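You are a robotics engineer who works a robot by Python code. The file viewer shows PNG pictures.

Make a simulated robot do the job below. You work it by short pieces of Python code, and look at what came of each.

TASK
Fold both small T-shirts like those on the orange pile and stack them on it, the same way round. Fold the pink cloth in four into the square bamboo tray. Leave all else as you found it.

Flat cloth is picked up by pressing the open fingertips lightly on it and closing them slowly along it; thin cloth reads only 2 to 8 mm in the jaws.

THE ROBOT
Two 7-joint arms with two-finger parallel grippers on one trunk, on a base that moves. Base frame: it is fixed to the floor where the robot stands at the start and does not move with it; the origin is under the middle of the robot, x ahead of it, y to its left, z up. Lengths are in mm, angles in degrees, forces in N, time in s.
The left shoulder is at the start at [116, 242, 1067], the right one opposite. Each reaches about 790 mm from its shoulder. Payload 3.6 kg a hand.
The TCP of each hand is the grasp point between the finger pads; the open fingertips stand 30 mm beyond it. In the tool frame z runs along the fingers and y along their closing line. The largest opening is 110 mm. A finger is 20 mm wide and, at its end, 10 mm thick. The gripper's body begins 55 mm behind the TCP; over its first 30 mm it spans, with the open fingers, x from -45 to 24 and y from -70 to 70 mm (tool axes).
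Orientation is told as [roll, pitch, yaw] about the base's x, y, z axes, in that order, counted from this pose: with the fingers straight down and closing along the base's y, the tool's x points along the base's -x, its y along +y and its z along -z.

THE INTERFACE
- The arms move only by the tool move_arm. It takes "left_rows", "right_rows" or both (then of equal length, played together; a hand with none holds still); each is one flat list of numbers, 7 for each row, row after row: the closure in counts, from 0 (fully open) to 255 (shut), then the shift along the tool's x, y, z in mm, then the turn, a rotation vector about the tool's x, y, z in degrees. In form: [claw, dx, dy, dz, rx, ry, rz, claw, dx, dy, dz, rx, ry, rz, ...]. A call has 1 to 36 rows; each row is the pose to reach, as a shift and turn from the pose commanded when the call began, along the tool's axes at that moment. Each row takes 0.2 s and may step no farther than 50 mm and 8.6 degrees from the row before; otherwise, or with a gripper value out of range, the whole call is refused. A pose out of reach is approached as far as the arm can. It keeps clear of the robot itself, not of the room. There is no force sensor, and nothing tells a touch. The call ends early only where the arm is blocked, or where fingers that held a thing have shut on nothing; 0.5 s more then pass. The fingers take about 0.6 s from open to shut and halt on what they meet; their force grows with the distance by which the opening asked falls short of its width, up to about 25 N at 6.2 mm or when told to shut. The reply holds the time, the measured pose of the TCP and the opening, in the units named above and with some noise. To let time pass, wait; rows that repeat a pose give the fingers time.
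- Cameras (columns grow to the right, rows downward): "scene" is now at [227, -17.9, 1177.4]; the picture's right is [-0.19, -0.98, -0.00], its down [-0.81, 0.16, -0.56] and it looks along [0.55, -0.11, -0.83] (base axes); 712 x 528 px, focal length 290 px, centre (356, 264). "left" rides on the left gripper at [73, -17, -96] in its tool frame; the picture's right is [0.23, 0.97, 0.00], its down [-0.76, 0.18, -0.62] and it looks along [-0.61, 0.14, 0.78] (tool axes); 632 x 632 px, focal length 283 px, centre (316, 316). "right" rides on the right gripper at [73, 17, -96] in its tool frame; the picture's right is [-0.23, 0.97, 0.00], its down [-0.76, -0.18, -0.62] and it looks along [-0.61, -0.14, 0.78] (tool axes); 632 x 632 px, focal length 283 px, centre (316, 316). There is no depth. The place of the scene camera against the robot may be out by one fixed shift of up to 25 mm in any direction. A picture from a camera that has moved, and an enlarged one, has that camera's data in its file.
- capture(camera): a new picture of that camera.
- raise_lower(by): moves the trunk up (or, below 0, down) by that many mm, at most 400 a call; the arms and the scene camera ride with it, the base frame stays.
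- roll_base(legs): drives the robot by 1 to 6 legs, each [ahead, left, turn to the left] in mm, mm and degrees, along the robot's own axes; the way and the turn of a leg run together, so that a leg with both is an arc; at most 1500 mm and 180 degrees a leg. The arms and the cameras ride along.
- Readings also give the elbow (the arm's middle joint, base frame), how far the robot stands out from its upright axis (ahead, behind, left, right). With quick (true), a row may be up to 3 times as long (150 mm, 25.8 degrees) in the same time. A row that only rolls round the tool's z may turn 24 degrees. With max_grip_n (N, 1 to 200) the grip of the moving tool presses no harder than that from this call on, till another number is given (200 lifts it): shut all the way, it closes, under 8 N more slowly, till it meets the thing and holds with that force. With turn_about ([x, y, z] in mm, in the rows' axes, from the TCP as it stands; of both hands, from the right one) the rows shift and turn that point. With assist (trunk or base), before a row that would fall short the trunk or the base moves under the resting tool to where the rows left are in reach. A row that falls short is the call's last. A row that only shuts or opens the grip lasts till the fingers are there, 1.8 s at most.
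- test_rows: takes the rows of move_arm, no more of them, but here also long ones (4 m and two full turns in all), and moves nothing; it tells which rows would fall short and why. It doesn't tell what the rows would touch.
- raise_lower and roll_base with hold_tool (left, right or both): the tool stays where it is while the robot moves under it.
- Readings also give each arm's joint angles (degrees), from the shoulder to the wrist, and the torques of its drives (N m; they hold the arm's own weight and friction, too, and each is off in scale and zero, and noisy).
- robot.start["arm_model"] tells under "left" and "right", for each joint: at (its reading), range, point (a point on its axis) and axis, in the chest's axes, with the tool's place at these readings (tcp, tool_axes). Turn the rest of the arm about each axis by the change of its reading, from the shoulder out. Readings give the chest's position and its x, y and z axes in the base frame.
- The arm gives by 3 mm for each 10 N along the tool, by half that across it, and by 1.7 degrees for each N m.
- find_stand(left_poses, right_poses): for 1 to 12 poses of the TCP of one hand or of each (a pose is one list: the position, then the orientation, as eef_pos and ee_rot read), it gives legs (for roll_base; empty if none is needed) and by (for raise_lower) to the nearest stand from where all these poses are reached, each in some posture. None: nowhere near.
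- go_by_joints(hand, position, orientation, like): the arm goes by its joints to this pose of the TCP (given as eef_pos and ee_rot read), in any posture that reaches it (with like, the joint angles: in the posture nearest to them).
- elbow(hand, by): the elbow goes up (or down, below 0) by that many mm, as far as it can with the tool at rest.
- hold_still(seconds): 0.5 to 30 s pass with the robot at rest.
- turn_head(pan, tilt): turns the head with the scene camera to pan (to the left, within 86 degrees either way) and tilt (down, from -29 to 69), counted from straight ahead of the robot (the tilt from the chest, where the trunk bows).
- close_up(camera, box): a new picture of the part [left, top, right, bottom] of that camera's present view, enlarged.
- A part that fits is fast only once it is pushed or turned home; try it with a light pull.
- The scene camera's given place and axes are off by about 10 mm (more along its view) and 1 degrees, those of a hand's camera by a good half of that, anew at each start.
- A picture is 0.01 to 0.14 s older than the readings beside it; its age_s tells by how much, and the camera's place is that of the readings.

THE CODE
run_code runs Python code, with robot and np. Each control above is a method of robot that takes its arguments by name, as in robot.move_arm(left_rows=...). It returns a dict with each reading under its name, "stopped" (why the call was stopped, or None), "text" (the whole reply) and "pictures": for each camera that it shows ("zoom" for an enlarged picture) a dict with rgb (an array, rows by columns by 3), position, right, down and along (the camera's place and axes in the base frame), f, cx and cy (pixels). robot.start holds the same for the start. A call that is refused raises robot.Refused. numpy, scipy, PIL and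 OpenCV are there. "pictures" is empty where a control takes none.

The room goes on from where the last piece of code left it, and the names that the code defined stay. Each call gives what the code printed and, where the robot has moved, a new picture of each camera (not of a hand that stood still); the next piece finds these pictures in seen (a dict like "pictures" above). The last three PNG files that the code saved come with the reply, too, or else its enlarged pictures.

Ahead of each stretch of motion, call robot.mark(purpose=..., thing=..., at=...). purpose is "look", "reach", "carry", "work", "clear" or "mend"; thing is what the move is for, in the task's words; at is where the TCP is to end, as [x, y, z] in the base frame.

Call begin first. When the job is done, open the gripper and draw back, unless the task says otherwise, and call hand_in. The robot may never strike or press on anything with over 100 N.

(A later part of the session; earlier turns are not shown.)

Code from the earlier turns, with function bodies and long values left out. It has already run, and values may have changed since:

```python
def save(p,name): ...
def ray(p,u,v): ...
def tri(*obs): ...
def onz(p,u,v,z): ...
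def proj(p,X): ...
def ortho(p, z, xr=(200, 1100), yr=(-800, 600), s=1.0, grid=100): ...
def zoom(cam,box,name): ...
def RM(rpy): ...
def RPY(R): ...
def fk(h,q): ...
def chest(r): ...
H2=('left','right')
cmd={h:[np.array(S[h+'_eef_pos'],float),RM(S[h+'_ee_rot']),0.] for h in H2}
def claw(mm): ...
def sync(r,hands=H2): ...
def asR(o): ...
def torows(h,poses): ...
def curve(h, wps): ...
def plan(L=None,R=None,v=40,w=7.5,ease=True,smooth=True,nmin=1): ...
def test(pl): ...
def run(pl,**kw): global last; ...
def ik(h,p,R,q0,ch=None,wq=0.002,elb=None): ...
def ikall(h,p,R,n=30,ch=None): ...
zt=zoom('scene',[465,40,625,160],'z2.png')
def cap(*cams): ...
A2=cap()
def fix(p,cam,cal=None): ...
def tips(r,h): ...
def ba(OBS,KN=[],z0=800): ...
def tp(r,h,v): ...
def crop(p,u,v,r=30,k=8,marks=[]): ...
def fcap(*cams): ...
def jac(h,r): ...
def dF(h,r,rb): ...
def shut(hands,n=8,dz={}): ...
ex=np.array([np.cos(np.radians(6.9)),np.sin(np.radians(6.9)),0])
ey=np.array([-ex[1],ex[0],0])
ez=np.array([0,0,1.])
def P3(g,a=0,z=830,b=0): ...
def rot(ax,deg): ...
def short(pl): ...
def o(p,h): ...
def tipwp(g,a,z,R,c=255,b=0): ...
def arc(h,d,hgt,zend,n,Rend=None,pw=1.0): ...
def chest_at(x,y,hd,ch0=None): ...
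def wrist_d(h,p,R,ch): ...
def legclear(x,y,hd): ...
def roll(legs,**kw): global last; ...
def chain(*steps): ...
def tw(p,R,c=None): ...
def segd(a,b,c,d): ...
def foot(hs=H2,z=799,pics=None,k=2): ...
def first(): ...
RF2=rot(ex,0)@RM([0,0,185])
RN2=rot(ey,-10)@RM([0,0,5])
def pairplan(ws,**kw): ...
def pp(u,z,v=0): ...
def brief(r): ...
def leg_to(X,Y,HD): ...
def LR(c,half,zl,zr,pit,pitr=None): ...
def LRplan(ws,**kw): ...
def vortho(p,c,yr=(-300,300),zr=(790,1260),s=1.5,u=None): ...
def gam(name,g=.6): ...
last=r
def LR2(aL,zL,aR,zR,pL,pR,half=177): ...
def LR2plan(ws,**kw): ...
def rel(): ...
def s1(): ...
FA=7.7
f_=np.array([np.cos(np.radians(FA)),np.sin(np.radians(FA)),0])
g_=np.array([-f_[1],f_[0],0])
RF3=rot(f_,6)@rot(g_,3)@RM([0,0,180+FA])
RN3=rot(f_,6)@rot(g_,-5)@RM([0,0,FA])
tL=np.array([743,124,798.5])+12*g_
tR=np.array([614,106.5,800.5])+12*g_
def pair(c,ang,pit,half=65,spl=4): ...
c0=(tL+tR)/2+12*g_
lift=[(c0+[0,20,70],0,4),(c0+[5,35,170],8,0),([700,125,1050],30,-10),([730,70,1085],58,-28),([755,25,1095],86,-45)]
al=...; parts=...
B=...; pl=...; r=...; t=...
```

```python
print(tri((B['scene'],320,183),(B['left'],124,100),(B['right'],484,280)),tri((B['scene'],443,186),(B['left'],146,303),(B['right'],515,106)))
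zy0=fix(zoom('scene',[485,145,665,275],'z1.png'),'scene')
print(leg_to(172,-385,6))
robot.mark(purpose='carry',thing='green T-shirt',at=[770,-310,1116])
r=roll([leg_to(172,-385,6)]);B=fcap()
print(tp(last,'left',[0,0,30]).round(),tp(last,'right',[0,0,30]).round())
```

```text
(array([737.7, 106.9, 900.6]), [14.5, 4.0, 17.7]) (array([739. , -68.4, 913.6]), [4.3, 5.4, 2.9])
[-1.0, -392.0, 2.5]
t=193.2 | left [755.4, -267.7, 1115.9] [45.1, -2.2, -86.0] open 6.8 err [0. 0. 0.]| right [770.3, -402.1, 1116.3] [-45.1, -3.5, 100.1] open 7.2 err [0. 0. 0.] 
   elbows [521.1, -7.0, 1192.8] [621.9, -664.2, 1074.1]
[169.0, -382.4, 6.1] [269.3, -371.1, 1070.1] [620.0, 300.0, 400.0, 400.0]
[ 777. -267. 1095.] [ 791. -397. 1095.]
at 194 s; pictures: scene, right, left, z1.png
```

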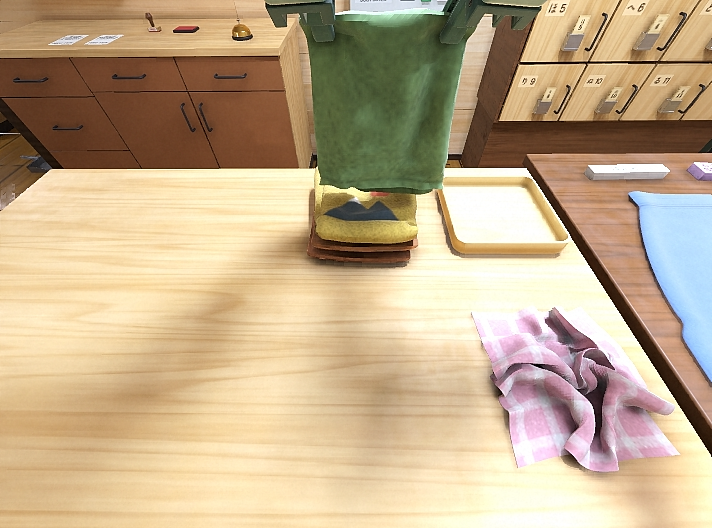

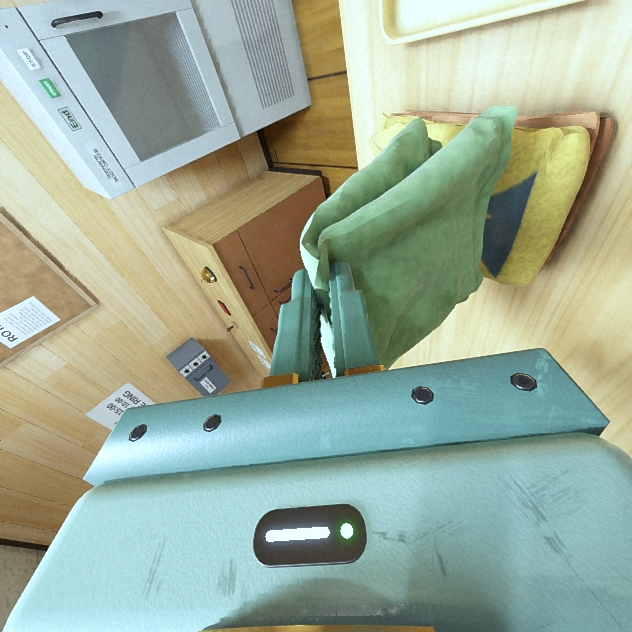

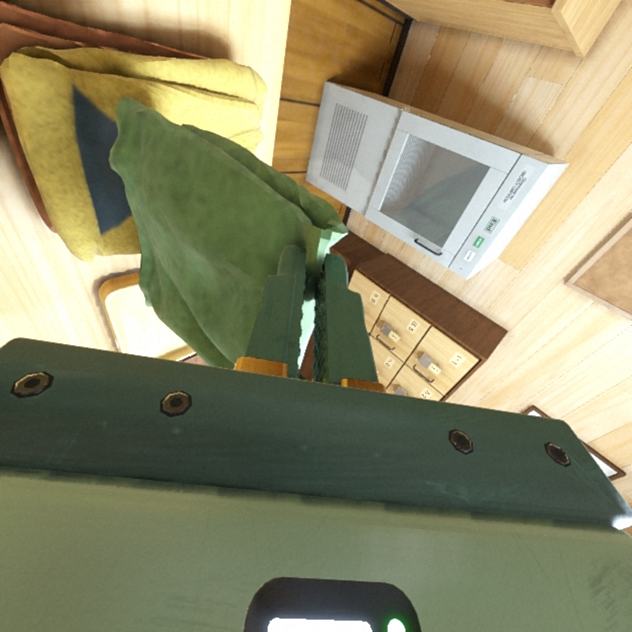

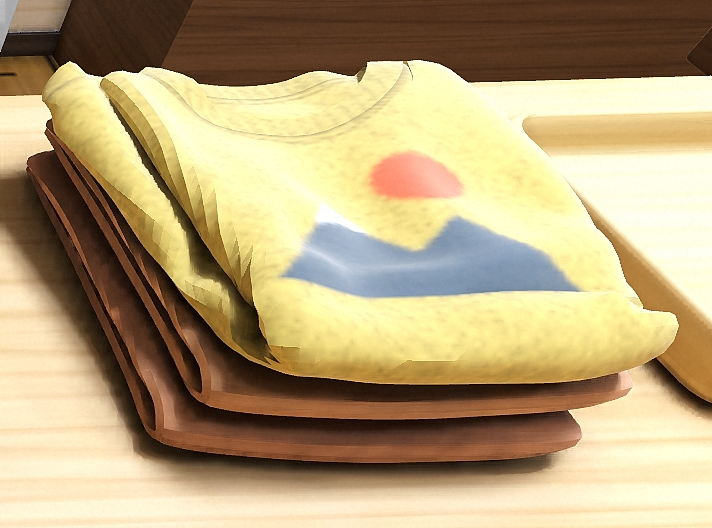

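```python
print('mtn left',tri((zy0,281,277),(B['scene'],324,213),(B['left'],74,86)))
print('mtn peak',tri((zy0,456,215),(B['scene'],378,201)),tri((zy0,322,203),(B['scene'],353,196)))
print('near right',tri((zy0,676,320),(B['scene'],418,230),(B['right'],586,130)))
print('near left',tri((zy0,272,355),(B['scene'],318,234),(B['left'],4,66)))
print('far left',tri((zy0,70,64),(B['left'],258,76)),'far left top',tri((zy0,110,75),(B['left'],256,110)))
print('peach near right',tri((zy0,630,385),(B['right'],599,113),(B['scene'],417,243)),'peach near left',tri((zy0,205,397),(B['scene'],314,247)))
print('low near right',tri((zy0,580,435),(B['scene'],410,260),(B['right'],613,118)),'low near left',tri((zy0,160,440),(B['scene'],309,257)))
save(np.hstack([ortho(p,855,xr=(680,1000),yr=(-460,-150),s=1.4,grid=50) for p in(zy0,B['left'],B['right'])]),'o.png')
```

```text
mtn left (array([ 744. , -251.5,  873.9]), [1.0, 0.4, 0.9])
mtn peak (array([ 785.1, -332.7,  874.8]), [2.1, 2.1]) (array([ 800.4, -289.3,  867.7]), [1.1, 1.1])
near right (array([ 736.1, -401.2,  864.1]), [4.6, 2.9, 4.6])
near left (array([ 713. , -248.2,  859.4]), [4.1, 1.9, 4.6])
far left (array([ 894. , -206.9,  871.4]), [2.6, 2.6]) far left top (array([ 907.8, -234.9,  857.9]), [3.3, 3.3])
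peach near right (array([ 734.7, -404.6,  834. ]), [1.4, 3.4, 2.8]) peach near left (array([ 717.4, -235.6,  827.3]), [4.1, 4.1])
low near right (array([ 724.5, -396.5,  809.3]), [4.5, 4.6, 1.7]) low near left (array([ 712.1, -225.6,  806. ]), [3.8, 3.8])
at 194 s; pictures: o.png
```

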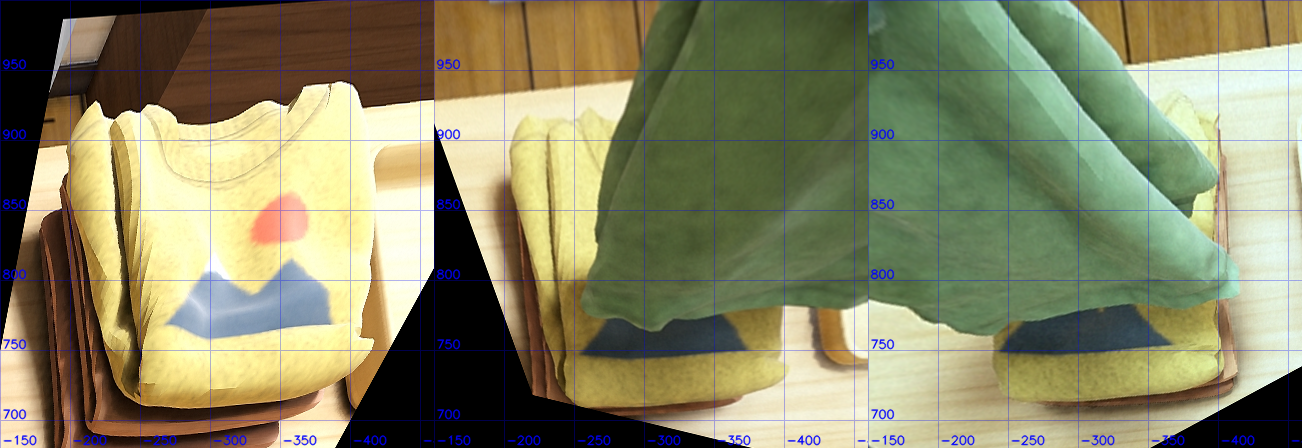

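```python
pu=np.array([np.cos(np.radians(7)),np.sin(np.radians(7)),0]);pv=np.array([-pu[1],pu[0],0]);P0=np.array([724,-321,0.])
ANG=90+7-FA
robot.mark(purpose='carry',thing='green T-shirt',at=pp(16,912).round().tolist())
s_a=[(pp(165,1092,0),ANG,-54),(pp(204,1066,0),ANG,-60)]
s_b=[(pp(193,1045,0),ANG,-60),(pp(165,1030,0),ANG,-59),(pp(120,996,0),ANG,-56),(pp(70,949,0),ANG,-54),(pp(35,911,0),ANG,-52),(pp(17,893,0),ANG,-52)]
al,parts=chain(lambda:pairplan(s_a,v=24,w=5),lambda:pairplan(s_b,v=18,w=5));t=short(al);print(t)
if 'every row' in t:
    r=run(parts[0]);zz1=fix(zoom('scene',[275,120,455,275],'z1.png'),'scene');B=fcap()
```

```text
every row is in reach
t=195.9 | left [892.7, -234.4, 1081.4] [60.1, -1.5, -85.7] open 6.8 err [ 0.1 -1.2  0.4]| right [909.1, -367.2, 1080.9] [-60.0, -2.4, 101.2] open 7.2 err [ 0.1 -0.8 -0. ] 
   elbows [550.9, -21.1, 1122.9] [623.9, -615.0, 1024.0]
at 197 s; pictures: scene, right, left, z1.png
```

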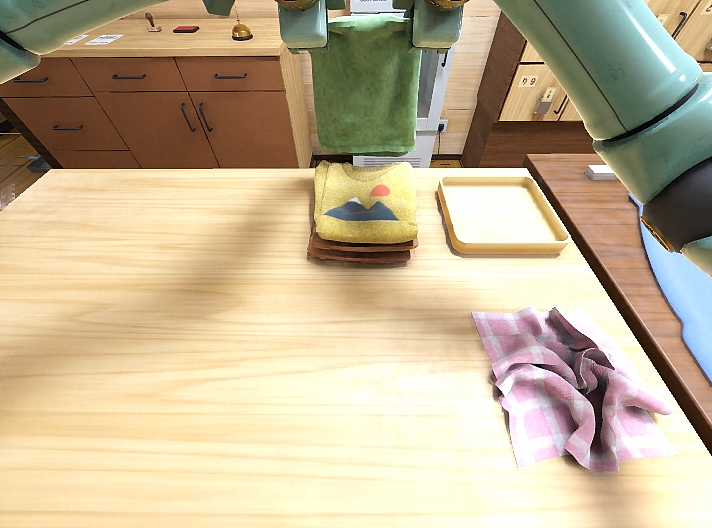

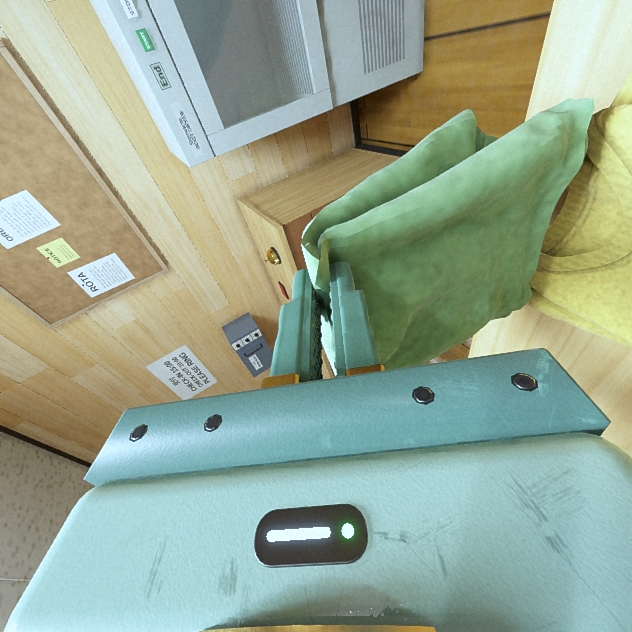

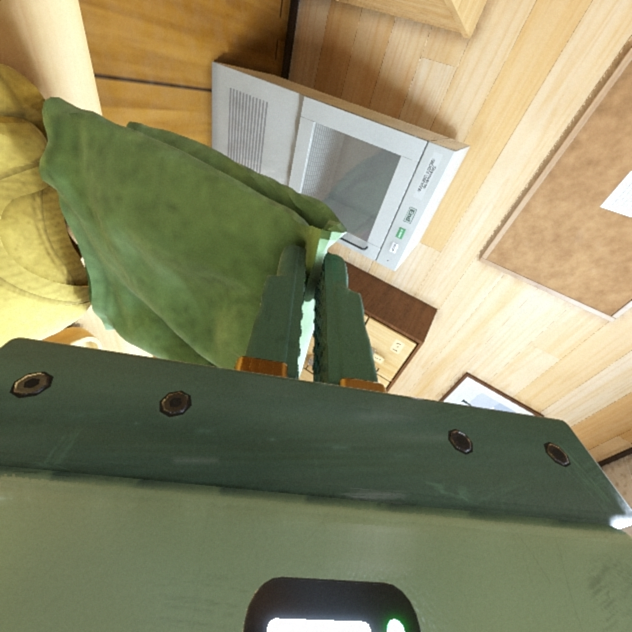

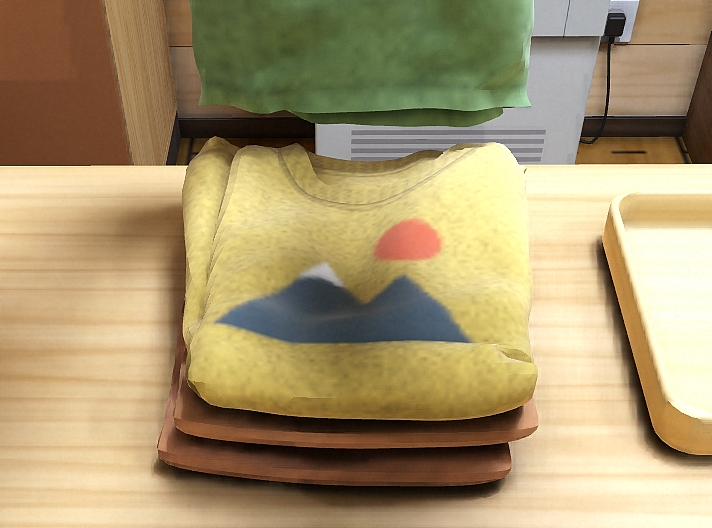

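```python
r=robot.elbow(hand='right',by=100);last=r;brief(r)
s_b=[(pp(195,1041,0),ANG,-60),(pp(166,1026,0),ANG,-59),(pp(120,994,0),ANG,-56),(pp(70,948,0),ANG,-54),(pp(35,911,0),ANG,-52),(pp(17,893,0),ANG,-52)]
pl=pairplan(s_b,v=18,w=5);t=short(pl);print(t)
if 'every row' in t:
    r=run(pl);zoom('scene',[275,120,455,275],'z1.png')
```

```text
t=198.4 | left [893.0, -234.3, 1080.7] [60.1, -1.5, -85.7] open 6.8 err [ 0.4 -1.1 -0.3]| right [909.1, -367.6, 1080.6] [-60.0, -2.6, 101.2] open 7.2 err [ 0.1 -1.2 -0.3] 
   elbows [551.1, -21.0, 1122.1] [617.0, -656.9, 1124.1]
every row is in reach
t=202.1 | left [709.3, -256.3, 911.8] [52.1, -1.9, -85.5] open 6.8 err [-0.  -0.6  0.4]| right [725.3, -389.5, 911.4] [-52.2, -3.1, 101.0] open 7.2 err [-0.4 -0.6  0. ] 
   elbows [536.0, 23.0, 1059.0] [610.9, -711.0, 1059.0]
at 202 s; pictures: scene, right, left, z1.png
```

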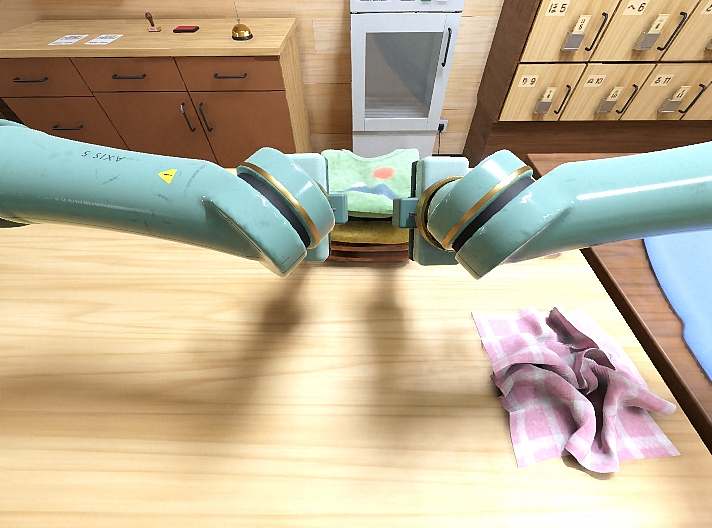

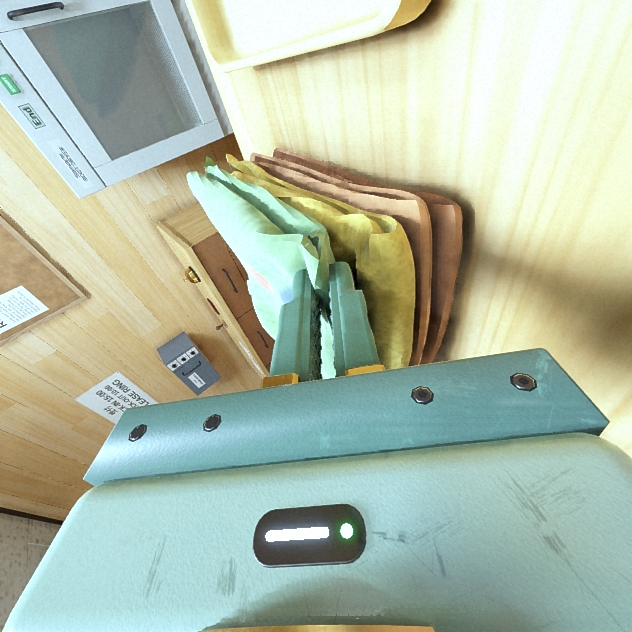

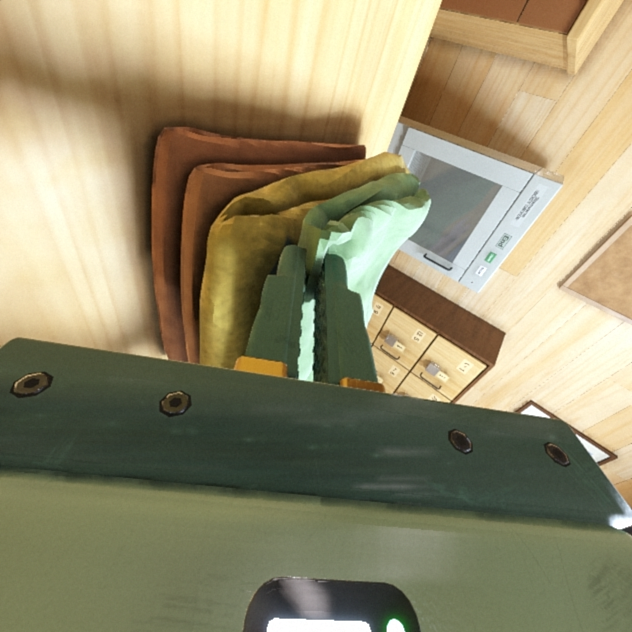

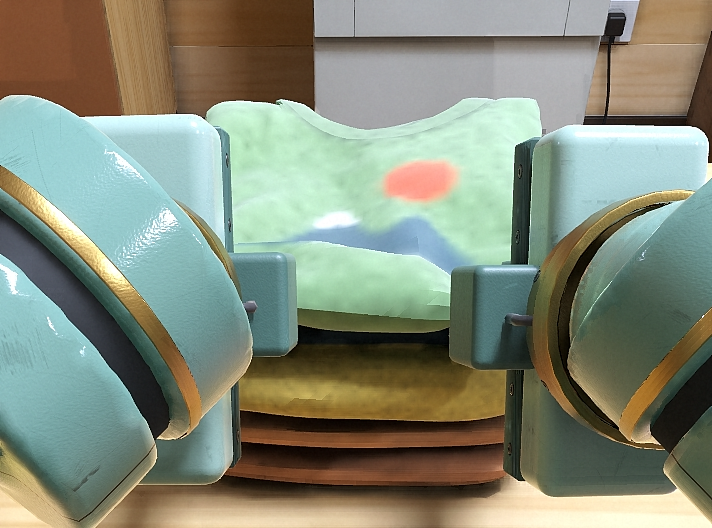

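```python
pl={}
for h in H2:
    p,R,c=cmd[h];up=R[:,1]*np.sign(R[2,1]);t0=p+30*R[:,2]-3*ez
    pl[h]=[tw(t0+4*up,R,claw(18)),tw(t0+12*up-2*pu,R,claw(34)),tw(t0+13*up-12*pu,R,claw(36)),tw(t0+13*up-28*pu+3*ez,rot(pv,3)@R,claw(36)),tw(t0+13*up-48*pu+10*ez,rot(pv,9)@R,claw(36))]
al,parts=chain(first,lambda:plan(L=[tw([670,-190,960],RM([0,0,-83]),claw(40))],R=[tw([680,-470,960],RM([0,0,97]),claw(40))],ease=False,w=7))
t=short(al);print(t)
robot.mark(purpose='clear',thing='green T-shirt',at=al['left'][-1][0].round().tolist())
if 'every row' in t:
    r=run(al);B=fcap();zs=fix(zoom('scene',[275,130,455,280],'z1.png'),'scene')
```

```text
every row is in reach
t=207.1 | left [670.5, -191.1, 989.7] [0.0, -0.2, -83.0] open 39.5 err [ 0.5 -1.1 -0.3]| right [679.8, -470.9, 989.9] [0.2, -0.3, 97.2] open 40.3 err [-0.2 -0.9 -0.1] 
   elbows [509.2, 46.8, 1143.0] [583.7, -742.8, 1149.9]
at 207 s; pictures: scene, right, left, z1.png
```

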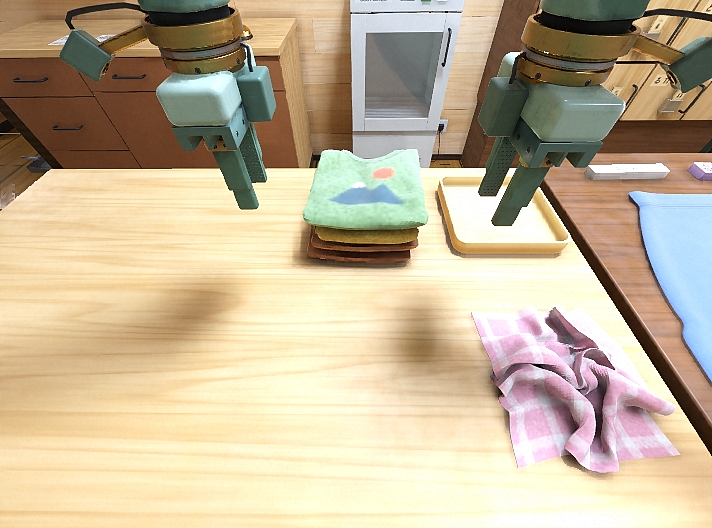

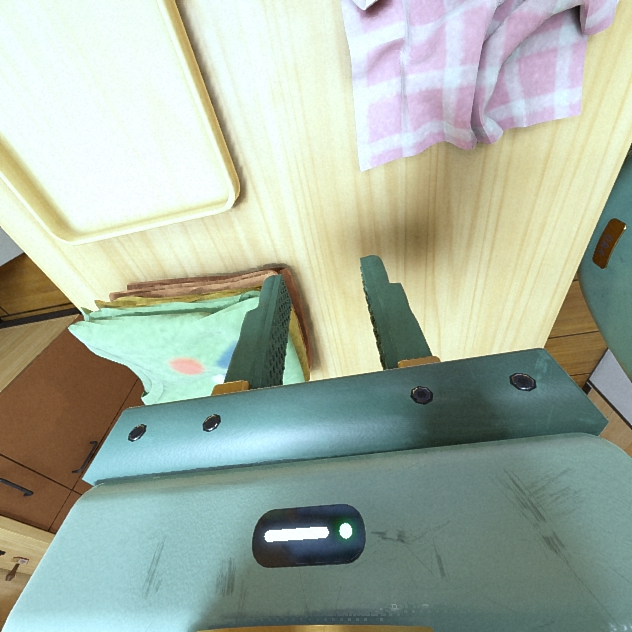

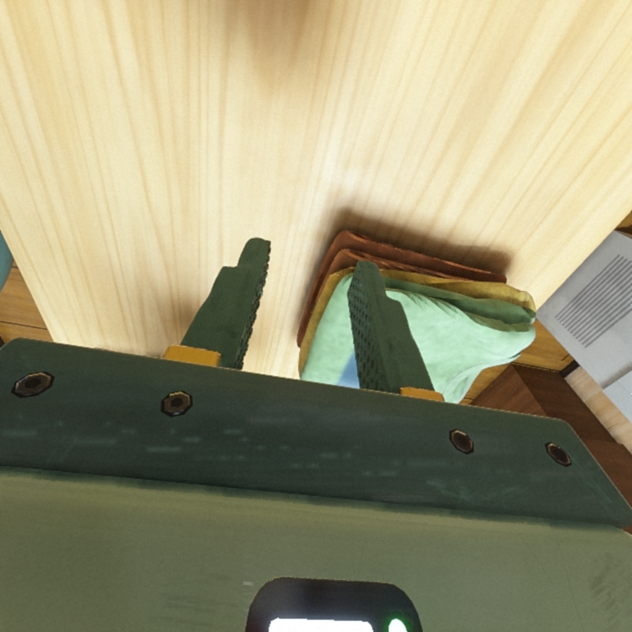

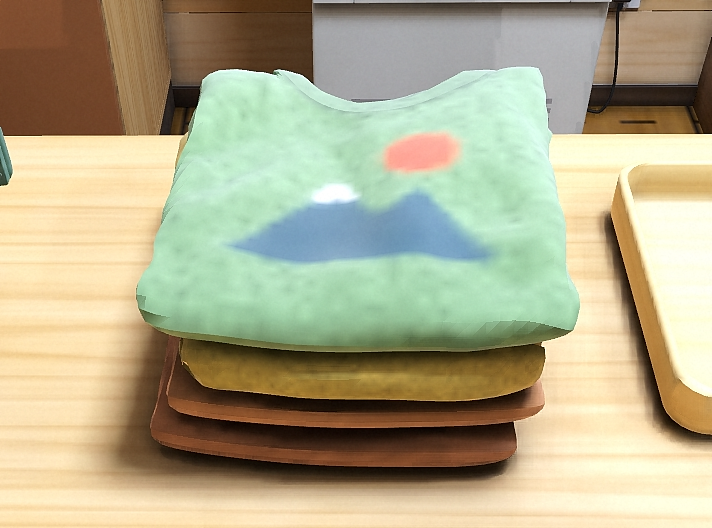

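```python
zl=fix(zoom('left',[290,190,550,450],'z1.png'),'left');zr=fix(zoom('right',[60,200,320,460],'z2.png'),'right')
zpk=fix(zoom('scene',[455,295,695,485],'z3.png'),'scene')
print('sun',tri((zs,421,152),(B['right'],186,366)),'far right',tri((zs,540,68),(B['right'],70,326)),'far left',tri((zs,205,72),(B['left'],533,335)))
```

```text
sun (array([ 832. , -337.4,  892.6]), [0.5, 0.5]) far right (array([ 926.5, -395. ,  885. ]), [1.4, 1.4]) far left (array([ 884.7, -221.3,  894.5]), [1.6, 1.6])
at 207 s; pictures: z1.png, z2.png, z3.png
```

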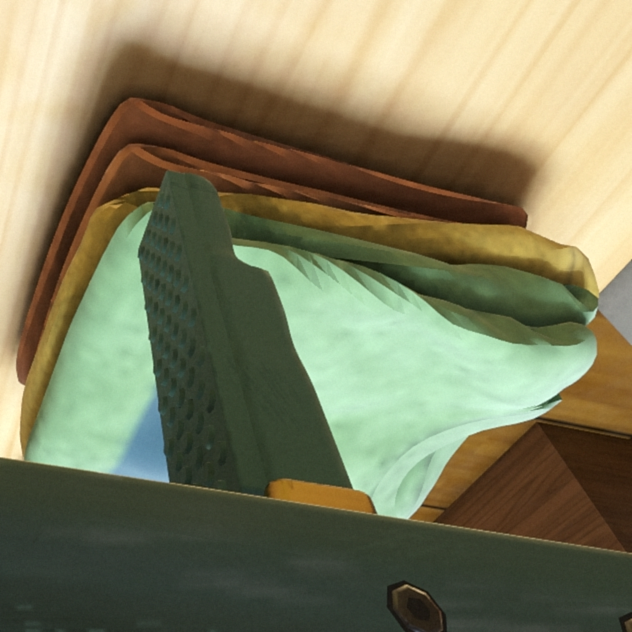

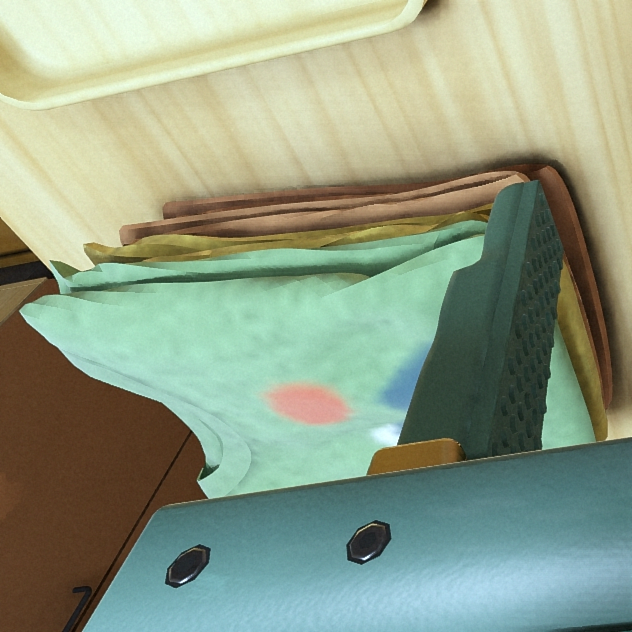

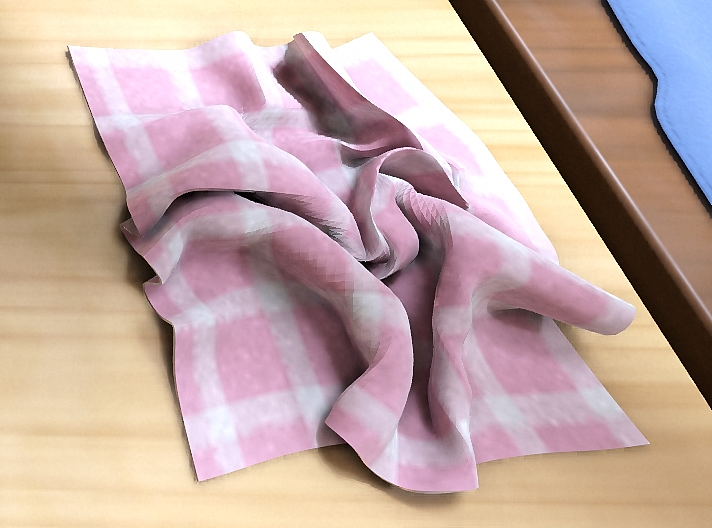

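```python
pk=[onz(zpk,u,v,799).round() for u,v in((68,47),(372,33),(650,443),(197,481))];print(pk)
print(onz(B['right'],362,169,799).round(),onz(B['right'],581,114,799).round())
zt2=fix(zoom('scene',[425,160,585,275],'z1.png'),'scene');ztt=fix(zt,'scene')
sc0=fix(A2['scene'],'scene')
save(ortho(zpk,800,xr=(420,720),yr=(-740,-460),s=2.5,grid=50),'o.png')
save(np.hstack([ortho(p,z,xr=(730,1030),yr=(-720,-420),s=1.5,grid=50) for p,z in((zt2,828),(ztt,828),(B['right'],828))]),'z2.png')
```

```text
[array([ 639., -487.,  799.]), array([ 668., -648.,  799.]), array([ 488., -691.,  799.]), array([ 453., -513.,  799.])]
[ 639. -487.  799.] [ 457. -511.  799.]
at 207 s; pictures: z1.png, o.png, z2.png
```

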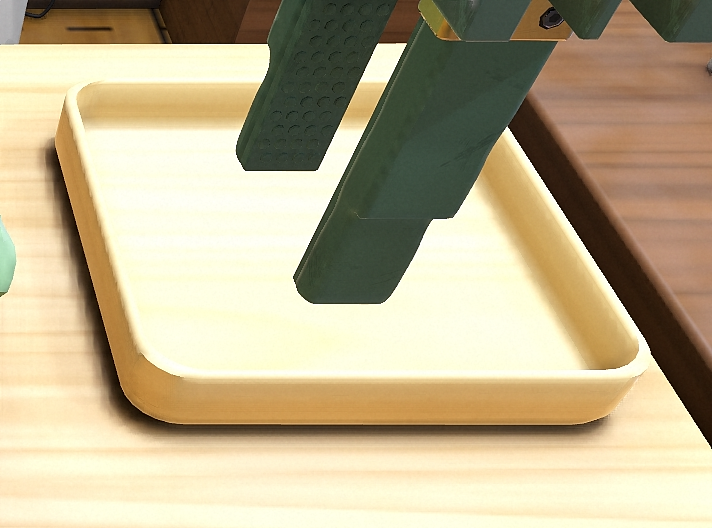

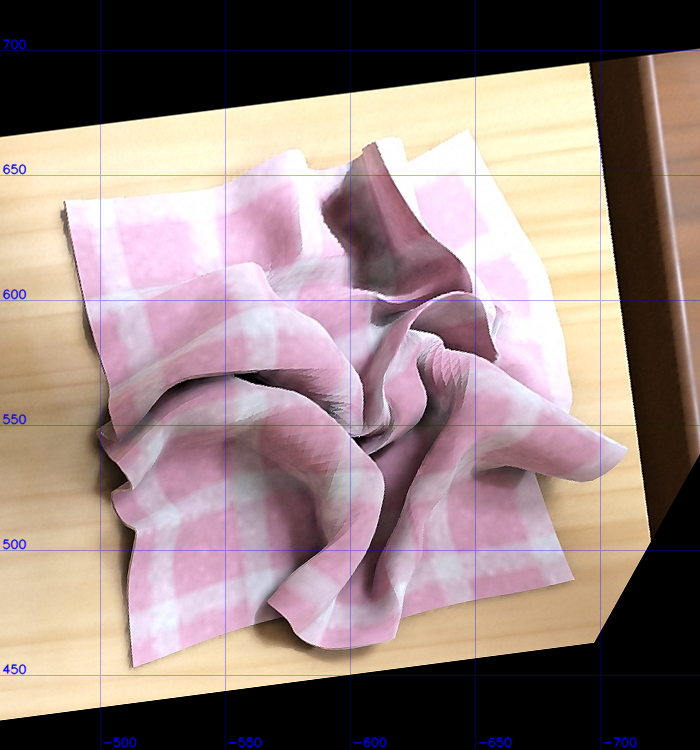

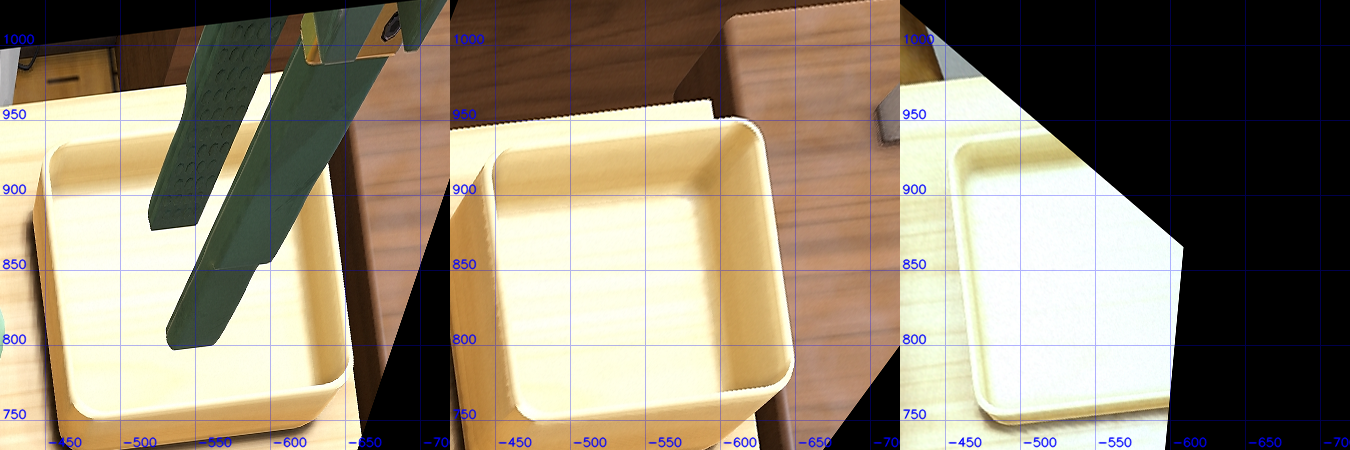

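```python
gL=np.array([624,-503.]);gR=np.array([648,-642.])
OLp=RM([0,0,-81]);ORp=RM([0,0,115])
robot.mark(purpose='reach',thing='pink cloth',at=[624,-503,827])
pl=plan(L=[([610,-400,950],OLp,claw(42)),([*gL,875],OLp,claw(42))],R=[([650,-620,950],RM([0,0,110]),claw(42)),([*gR,875],ORp,claw(42))],v=38)
t=short(pl);print(t)
if 'every row' in t: rb=run(pl);B=foot(z=799)
```

```text
every row is in reach
t=210.3 | left [624.6, -503.9, 874.6] [-0.1, 0.1, -81.1] open 42.6 err [ 0.6 -0.9 -0.4]| right [647.5, -643.0, 874.4] [-0.1, -0.3, 115.0] open 40.3 err [-0.5 -1.  -0.6] 
   elbows [561.0, -222.9, 1091.0] [476.0, -878.0, 1062.2]
at 210 s; pictures: scene, right, left, z_left.png, z_right.png
```

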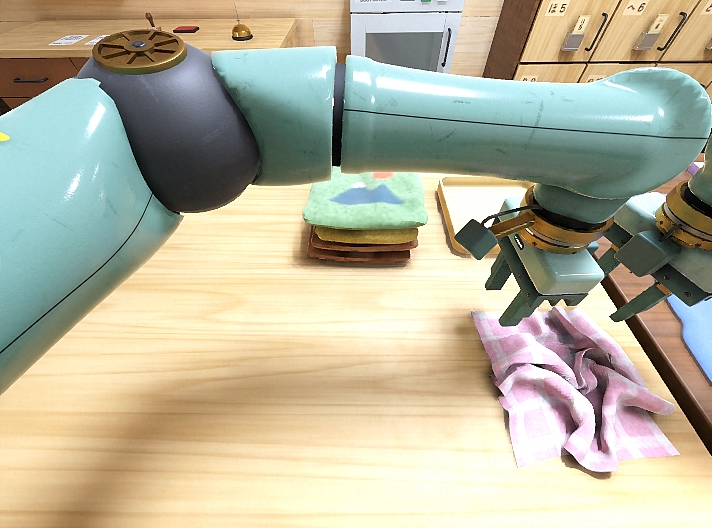

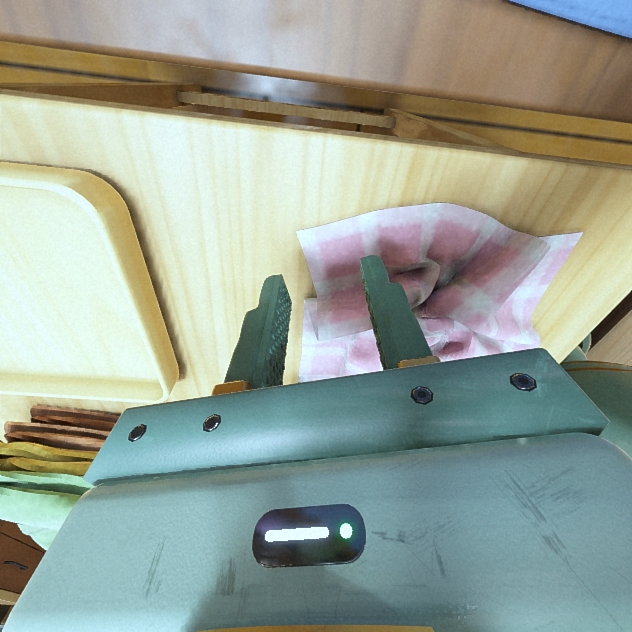

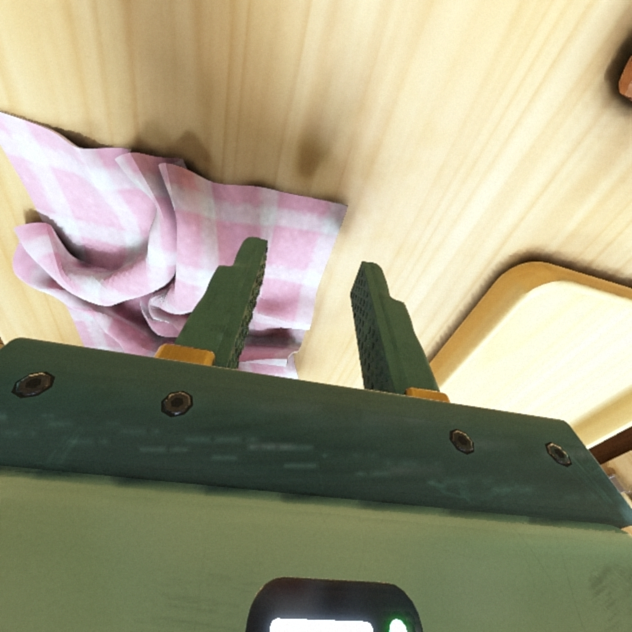

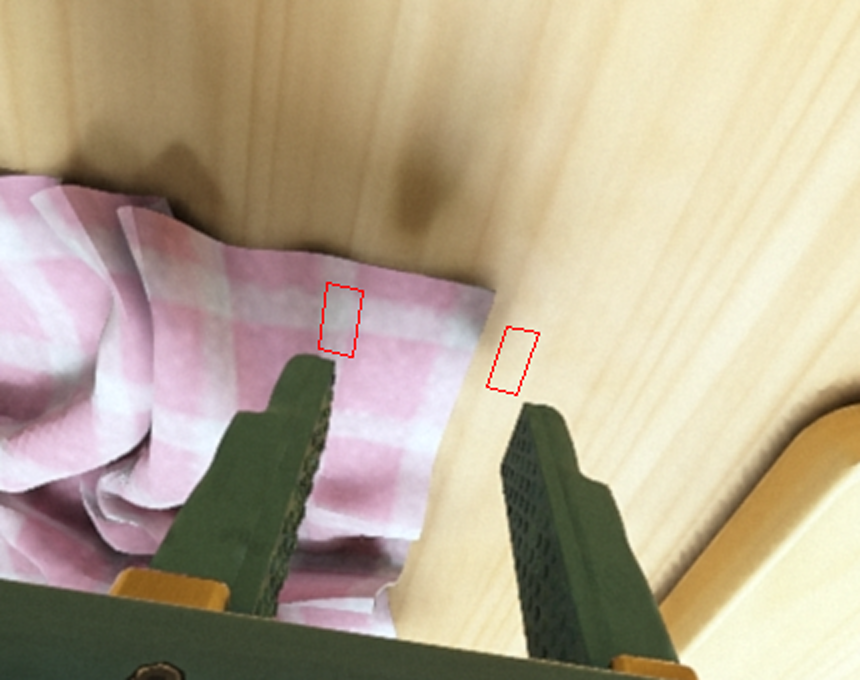

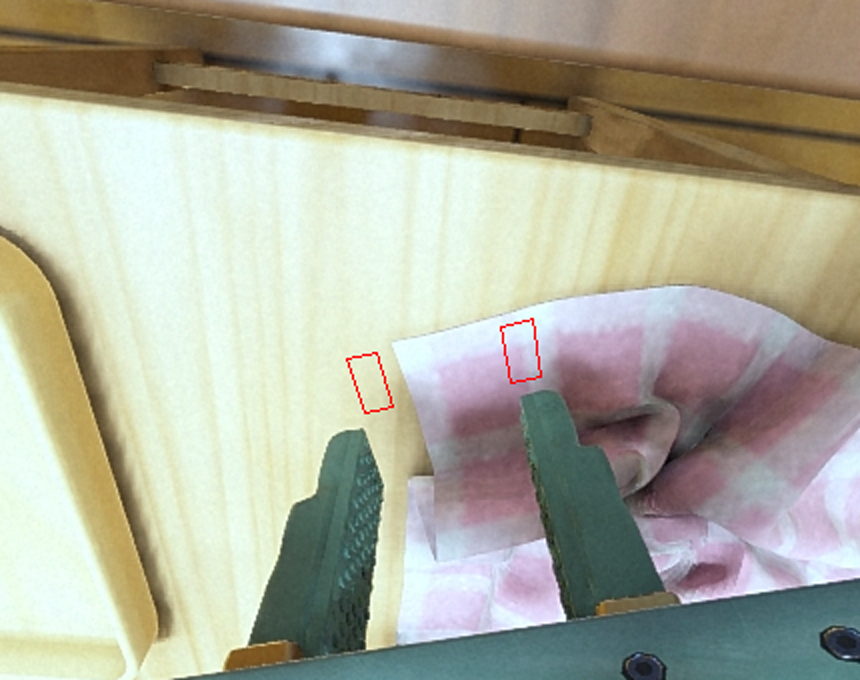

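```python
gL=np.array([623,-502.]);gR=np.array([647,-642.])
r=run(plan(L=[([*gL,826],OLp,None)],R=[([*gR,827.5],ORp,None)],v=15))
dL=np.array([np.cos(np.radians(9)),np.sin(np.radians(9)),0]);dR=np.array([np.cos(np.radians(25)),np.sin(np.radians(25)),0])
r=run(plan(L=[(cmd['left'][0]-8*dL,None,255)],R=[(cmd['right'][0]-8*dR,None,255)],nmin=8,ease=False))
zoom('right',[250,200,400,350],'z1.png');zoom('left',[240,180,390,330],'z2.png')
```

```text
t=211.8 | left [623.8, -502.7, 828.9] [-0.2, 0.0, -81.2] open 42.6 err [ 0.8 -0.7  2.9]| right [646.7, -642.3, 830.5] [0.1, -0.1, 115.1] open 40.3 err [-0.3 -0.3  3. ] 
   elbows [561.0, -223.0, 1061.0] [478.2, -876.0, 1044.9]
t=213.8 | left [616.3, -503.9, 829.1] [0.2, -0.2, -80.9] open 9.1 err [ 1.2 -0.6  3.1]| right [640.8, -645.2, 830.4] [0.0, 0.2, 115.1] open 3.4 err [1.1 0.2 2.9] 
   elbows [562.1, -221.8, 1062.1] [473.2, -879.1, 1046.0]
at 214 s; pictures: scene, right, left, z1.png, z2.png
```

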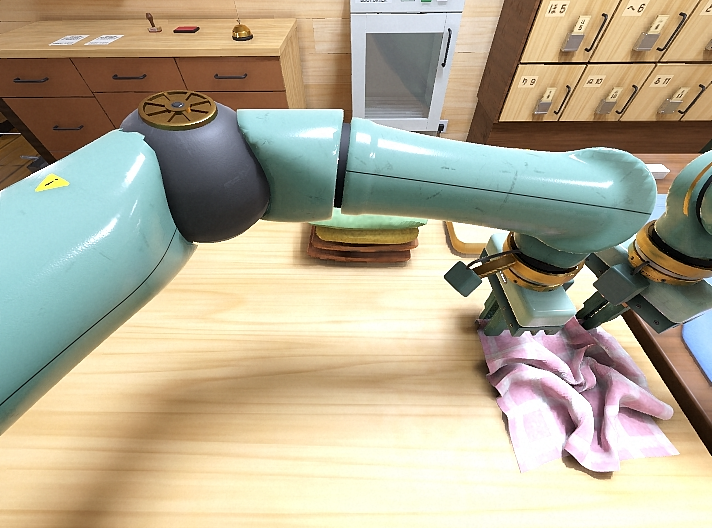

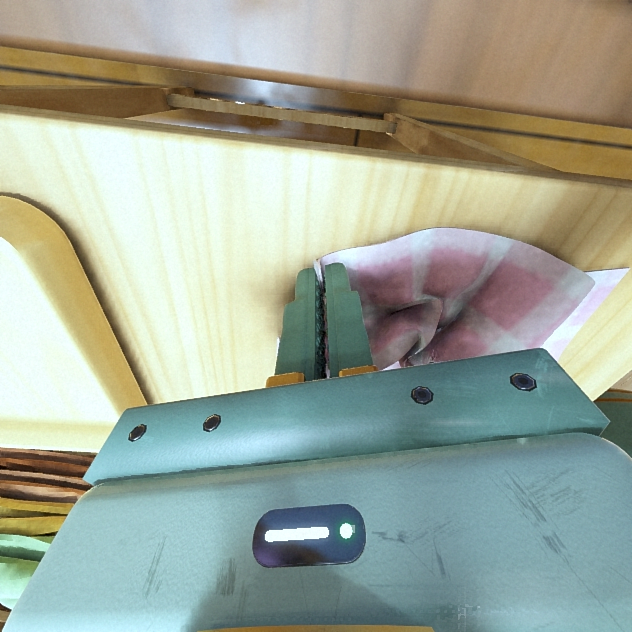

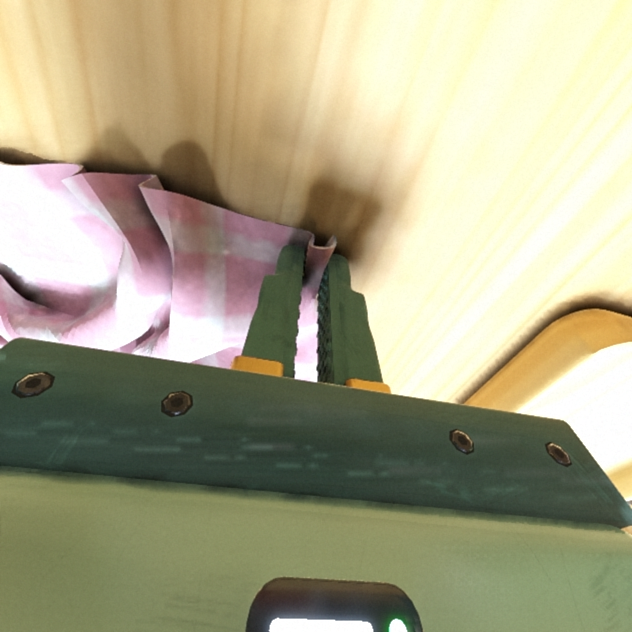

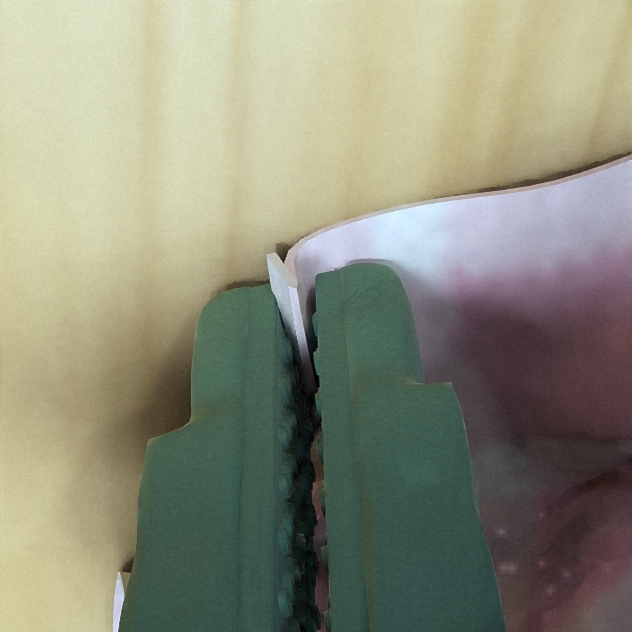

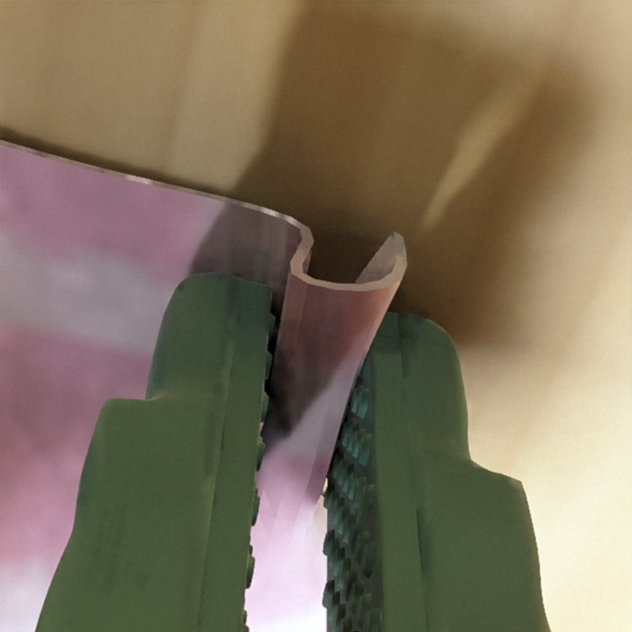

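```python
def PK(c,half,z,pit):
    c=np.array([c[0],c[1],0.]);return tw(c+half*ey+z*ez,o(pit,'L'),255),tw(c-half*ey+z*ez,o(pit,'R'),255)
def PKplan(ws,**kw):
    W=[PK(*w) for w in ws];return plan(L=[w[0] for w in W],R=[w[1] for w in W],**kw)
robot.mark(purpose='work',thing='pink cloth',at=[630,-490,1150])
pl=PKplan([((625,-562),82,880,-3),((630,-520),108,1010,-20),((645,-480),120,1120,-38)],v=28)
t=short(pl);print(t)
if 'every row' in t:
    r=run(pl)
    r=robot.turn_head(pan=-16,tilt=40);last=r;B=fcap()
    save(vortho(B['scene'],(645,-480),yr=(-220,220),zr=(790,1170),s=2),'o.png')
```

```text
every row is in reach
t=217.7 | left [612.2, -364.3, 1143.2] [37.9, -0.1, -82.8] open 2.7 err [-0.  -1.2 -0.4]| right [640.8, -602.7, 1143.1] [-38.1, -0.3, 96.8] open 2.7 err [-0.3 -1.4 -0.5] 
   elbows [482.0, -89.1, 1285.1] [469.0, -867.2, 1157.0]
at 219 s; pictures: scene, right, left, o.png
```

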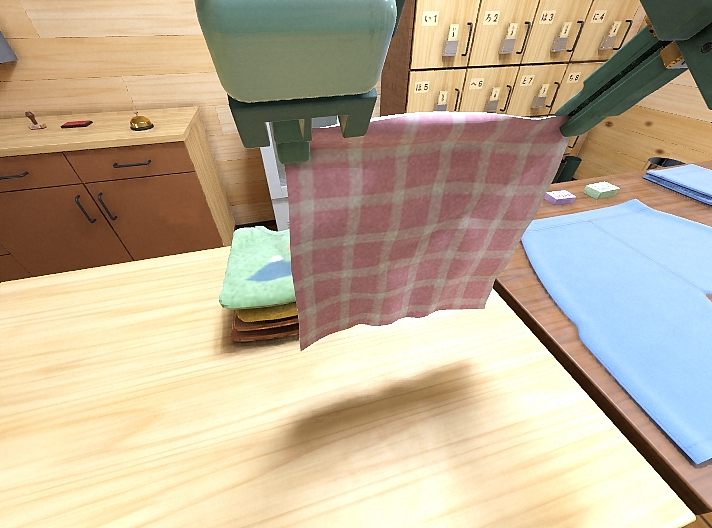

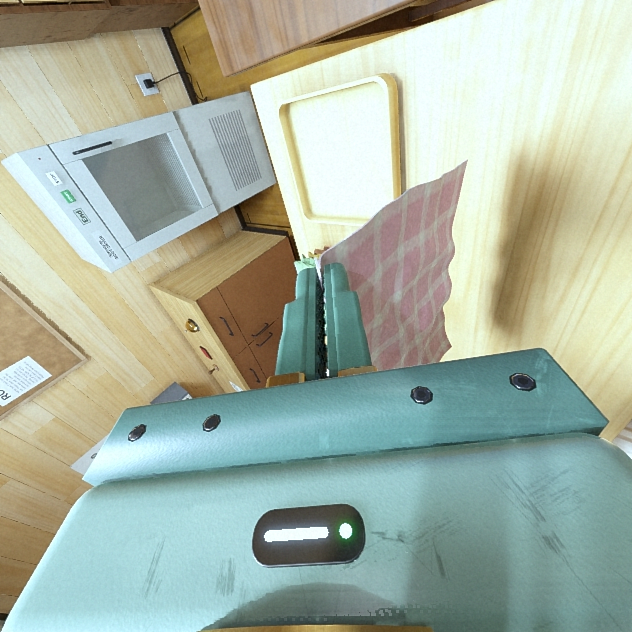

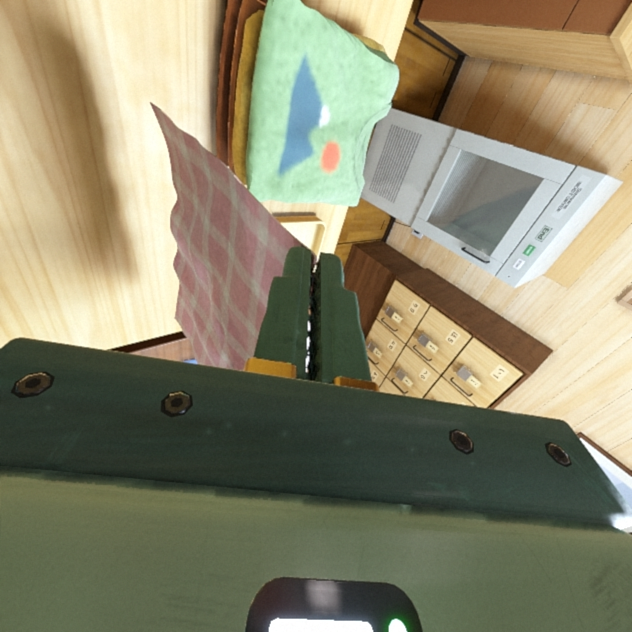

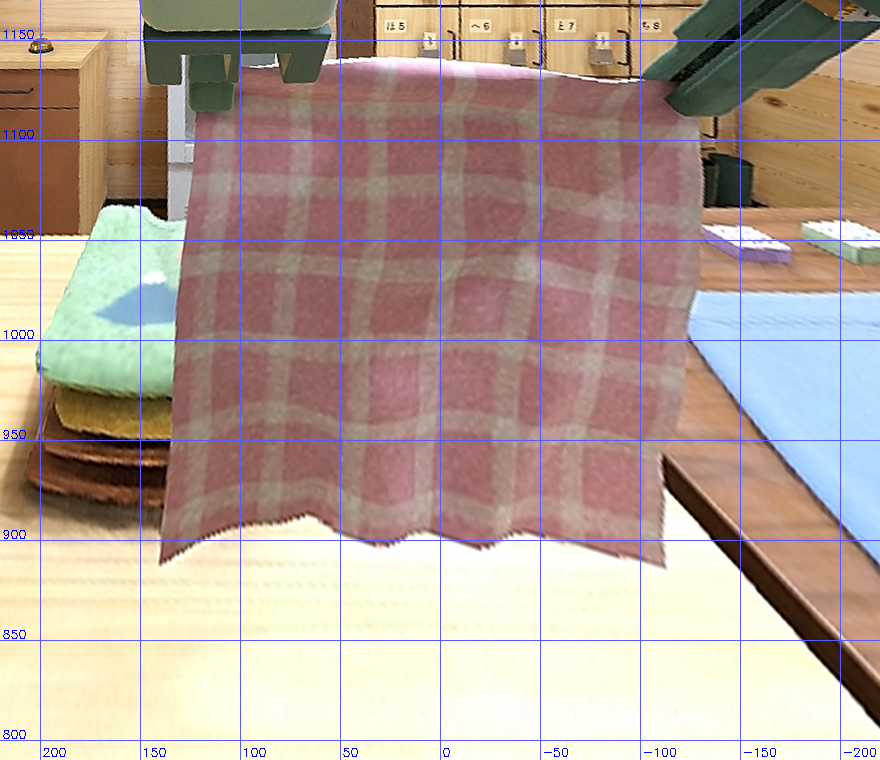

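```python
print(tri((B['scene'],301,350),(B['left'],150,101),(B['right'],451,346)),tri((B['scene'],485,309),(B['left'],176,318),(B['right'],467,160)))
CP=np.array([645,-480,0.])
def pk(a,z,pit,half=118): return ((CP+a*ex)[:2],half,z,pit)
w1=[pk(35,1060,-30),pk(40,1028,-27),pk(15,1016,-23),pk(-30,985,-15),pk(-85,930,-5),pk(-135,880,3)]
w2=[pk(-110,885,8),pk(-70,862,12),pk(-35,830,15),pk(-12,808,15)]
al,parts=chain(lambda:PKplan(w1,v=22),lambda:PKplan(w2,v=20));t=short(al);print(t)
robot.mark(purpose='work',thing='pink cloth',at=[630,-480,838])
if 'every row' in t:
    r=run(parts[0]);B=fcap()
    save(np.hstack([ortho(B[c],799,xr=(450,750),yr=(-660,-310),s=1.3,grid=50) for c in('scene','left','right')]),'o.png')
```

```text
(array([ 618.9, -340.8,  895.3]), [2.9, 2.9, 0.2]) (array([ 656.1, -591.1,  881.4]), [4.7, 4.1, 1.2])
right hand would fall short: row 14, 15, 16 (row 14: joint 4 at its end (1 is at the shoulder); short by 6.0 mm and 1.0 degrees; another posture of the arm reaches the last pose
at 219 s; pictures: scene
```

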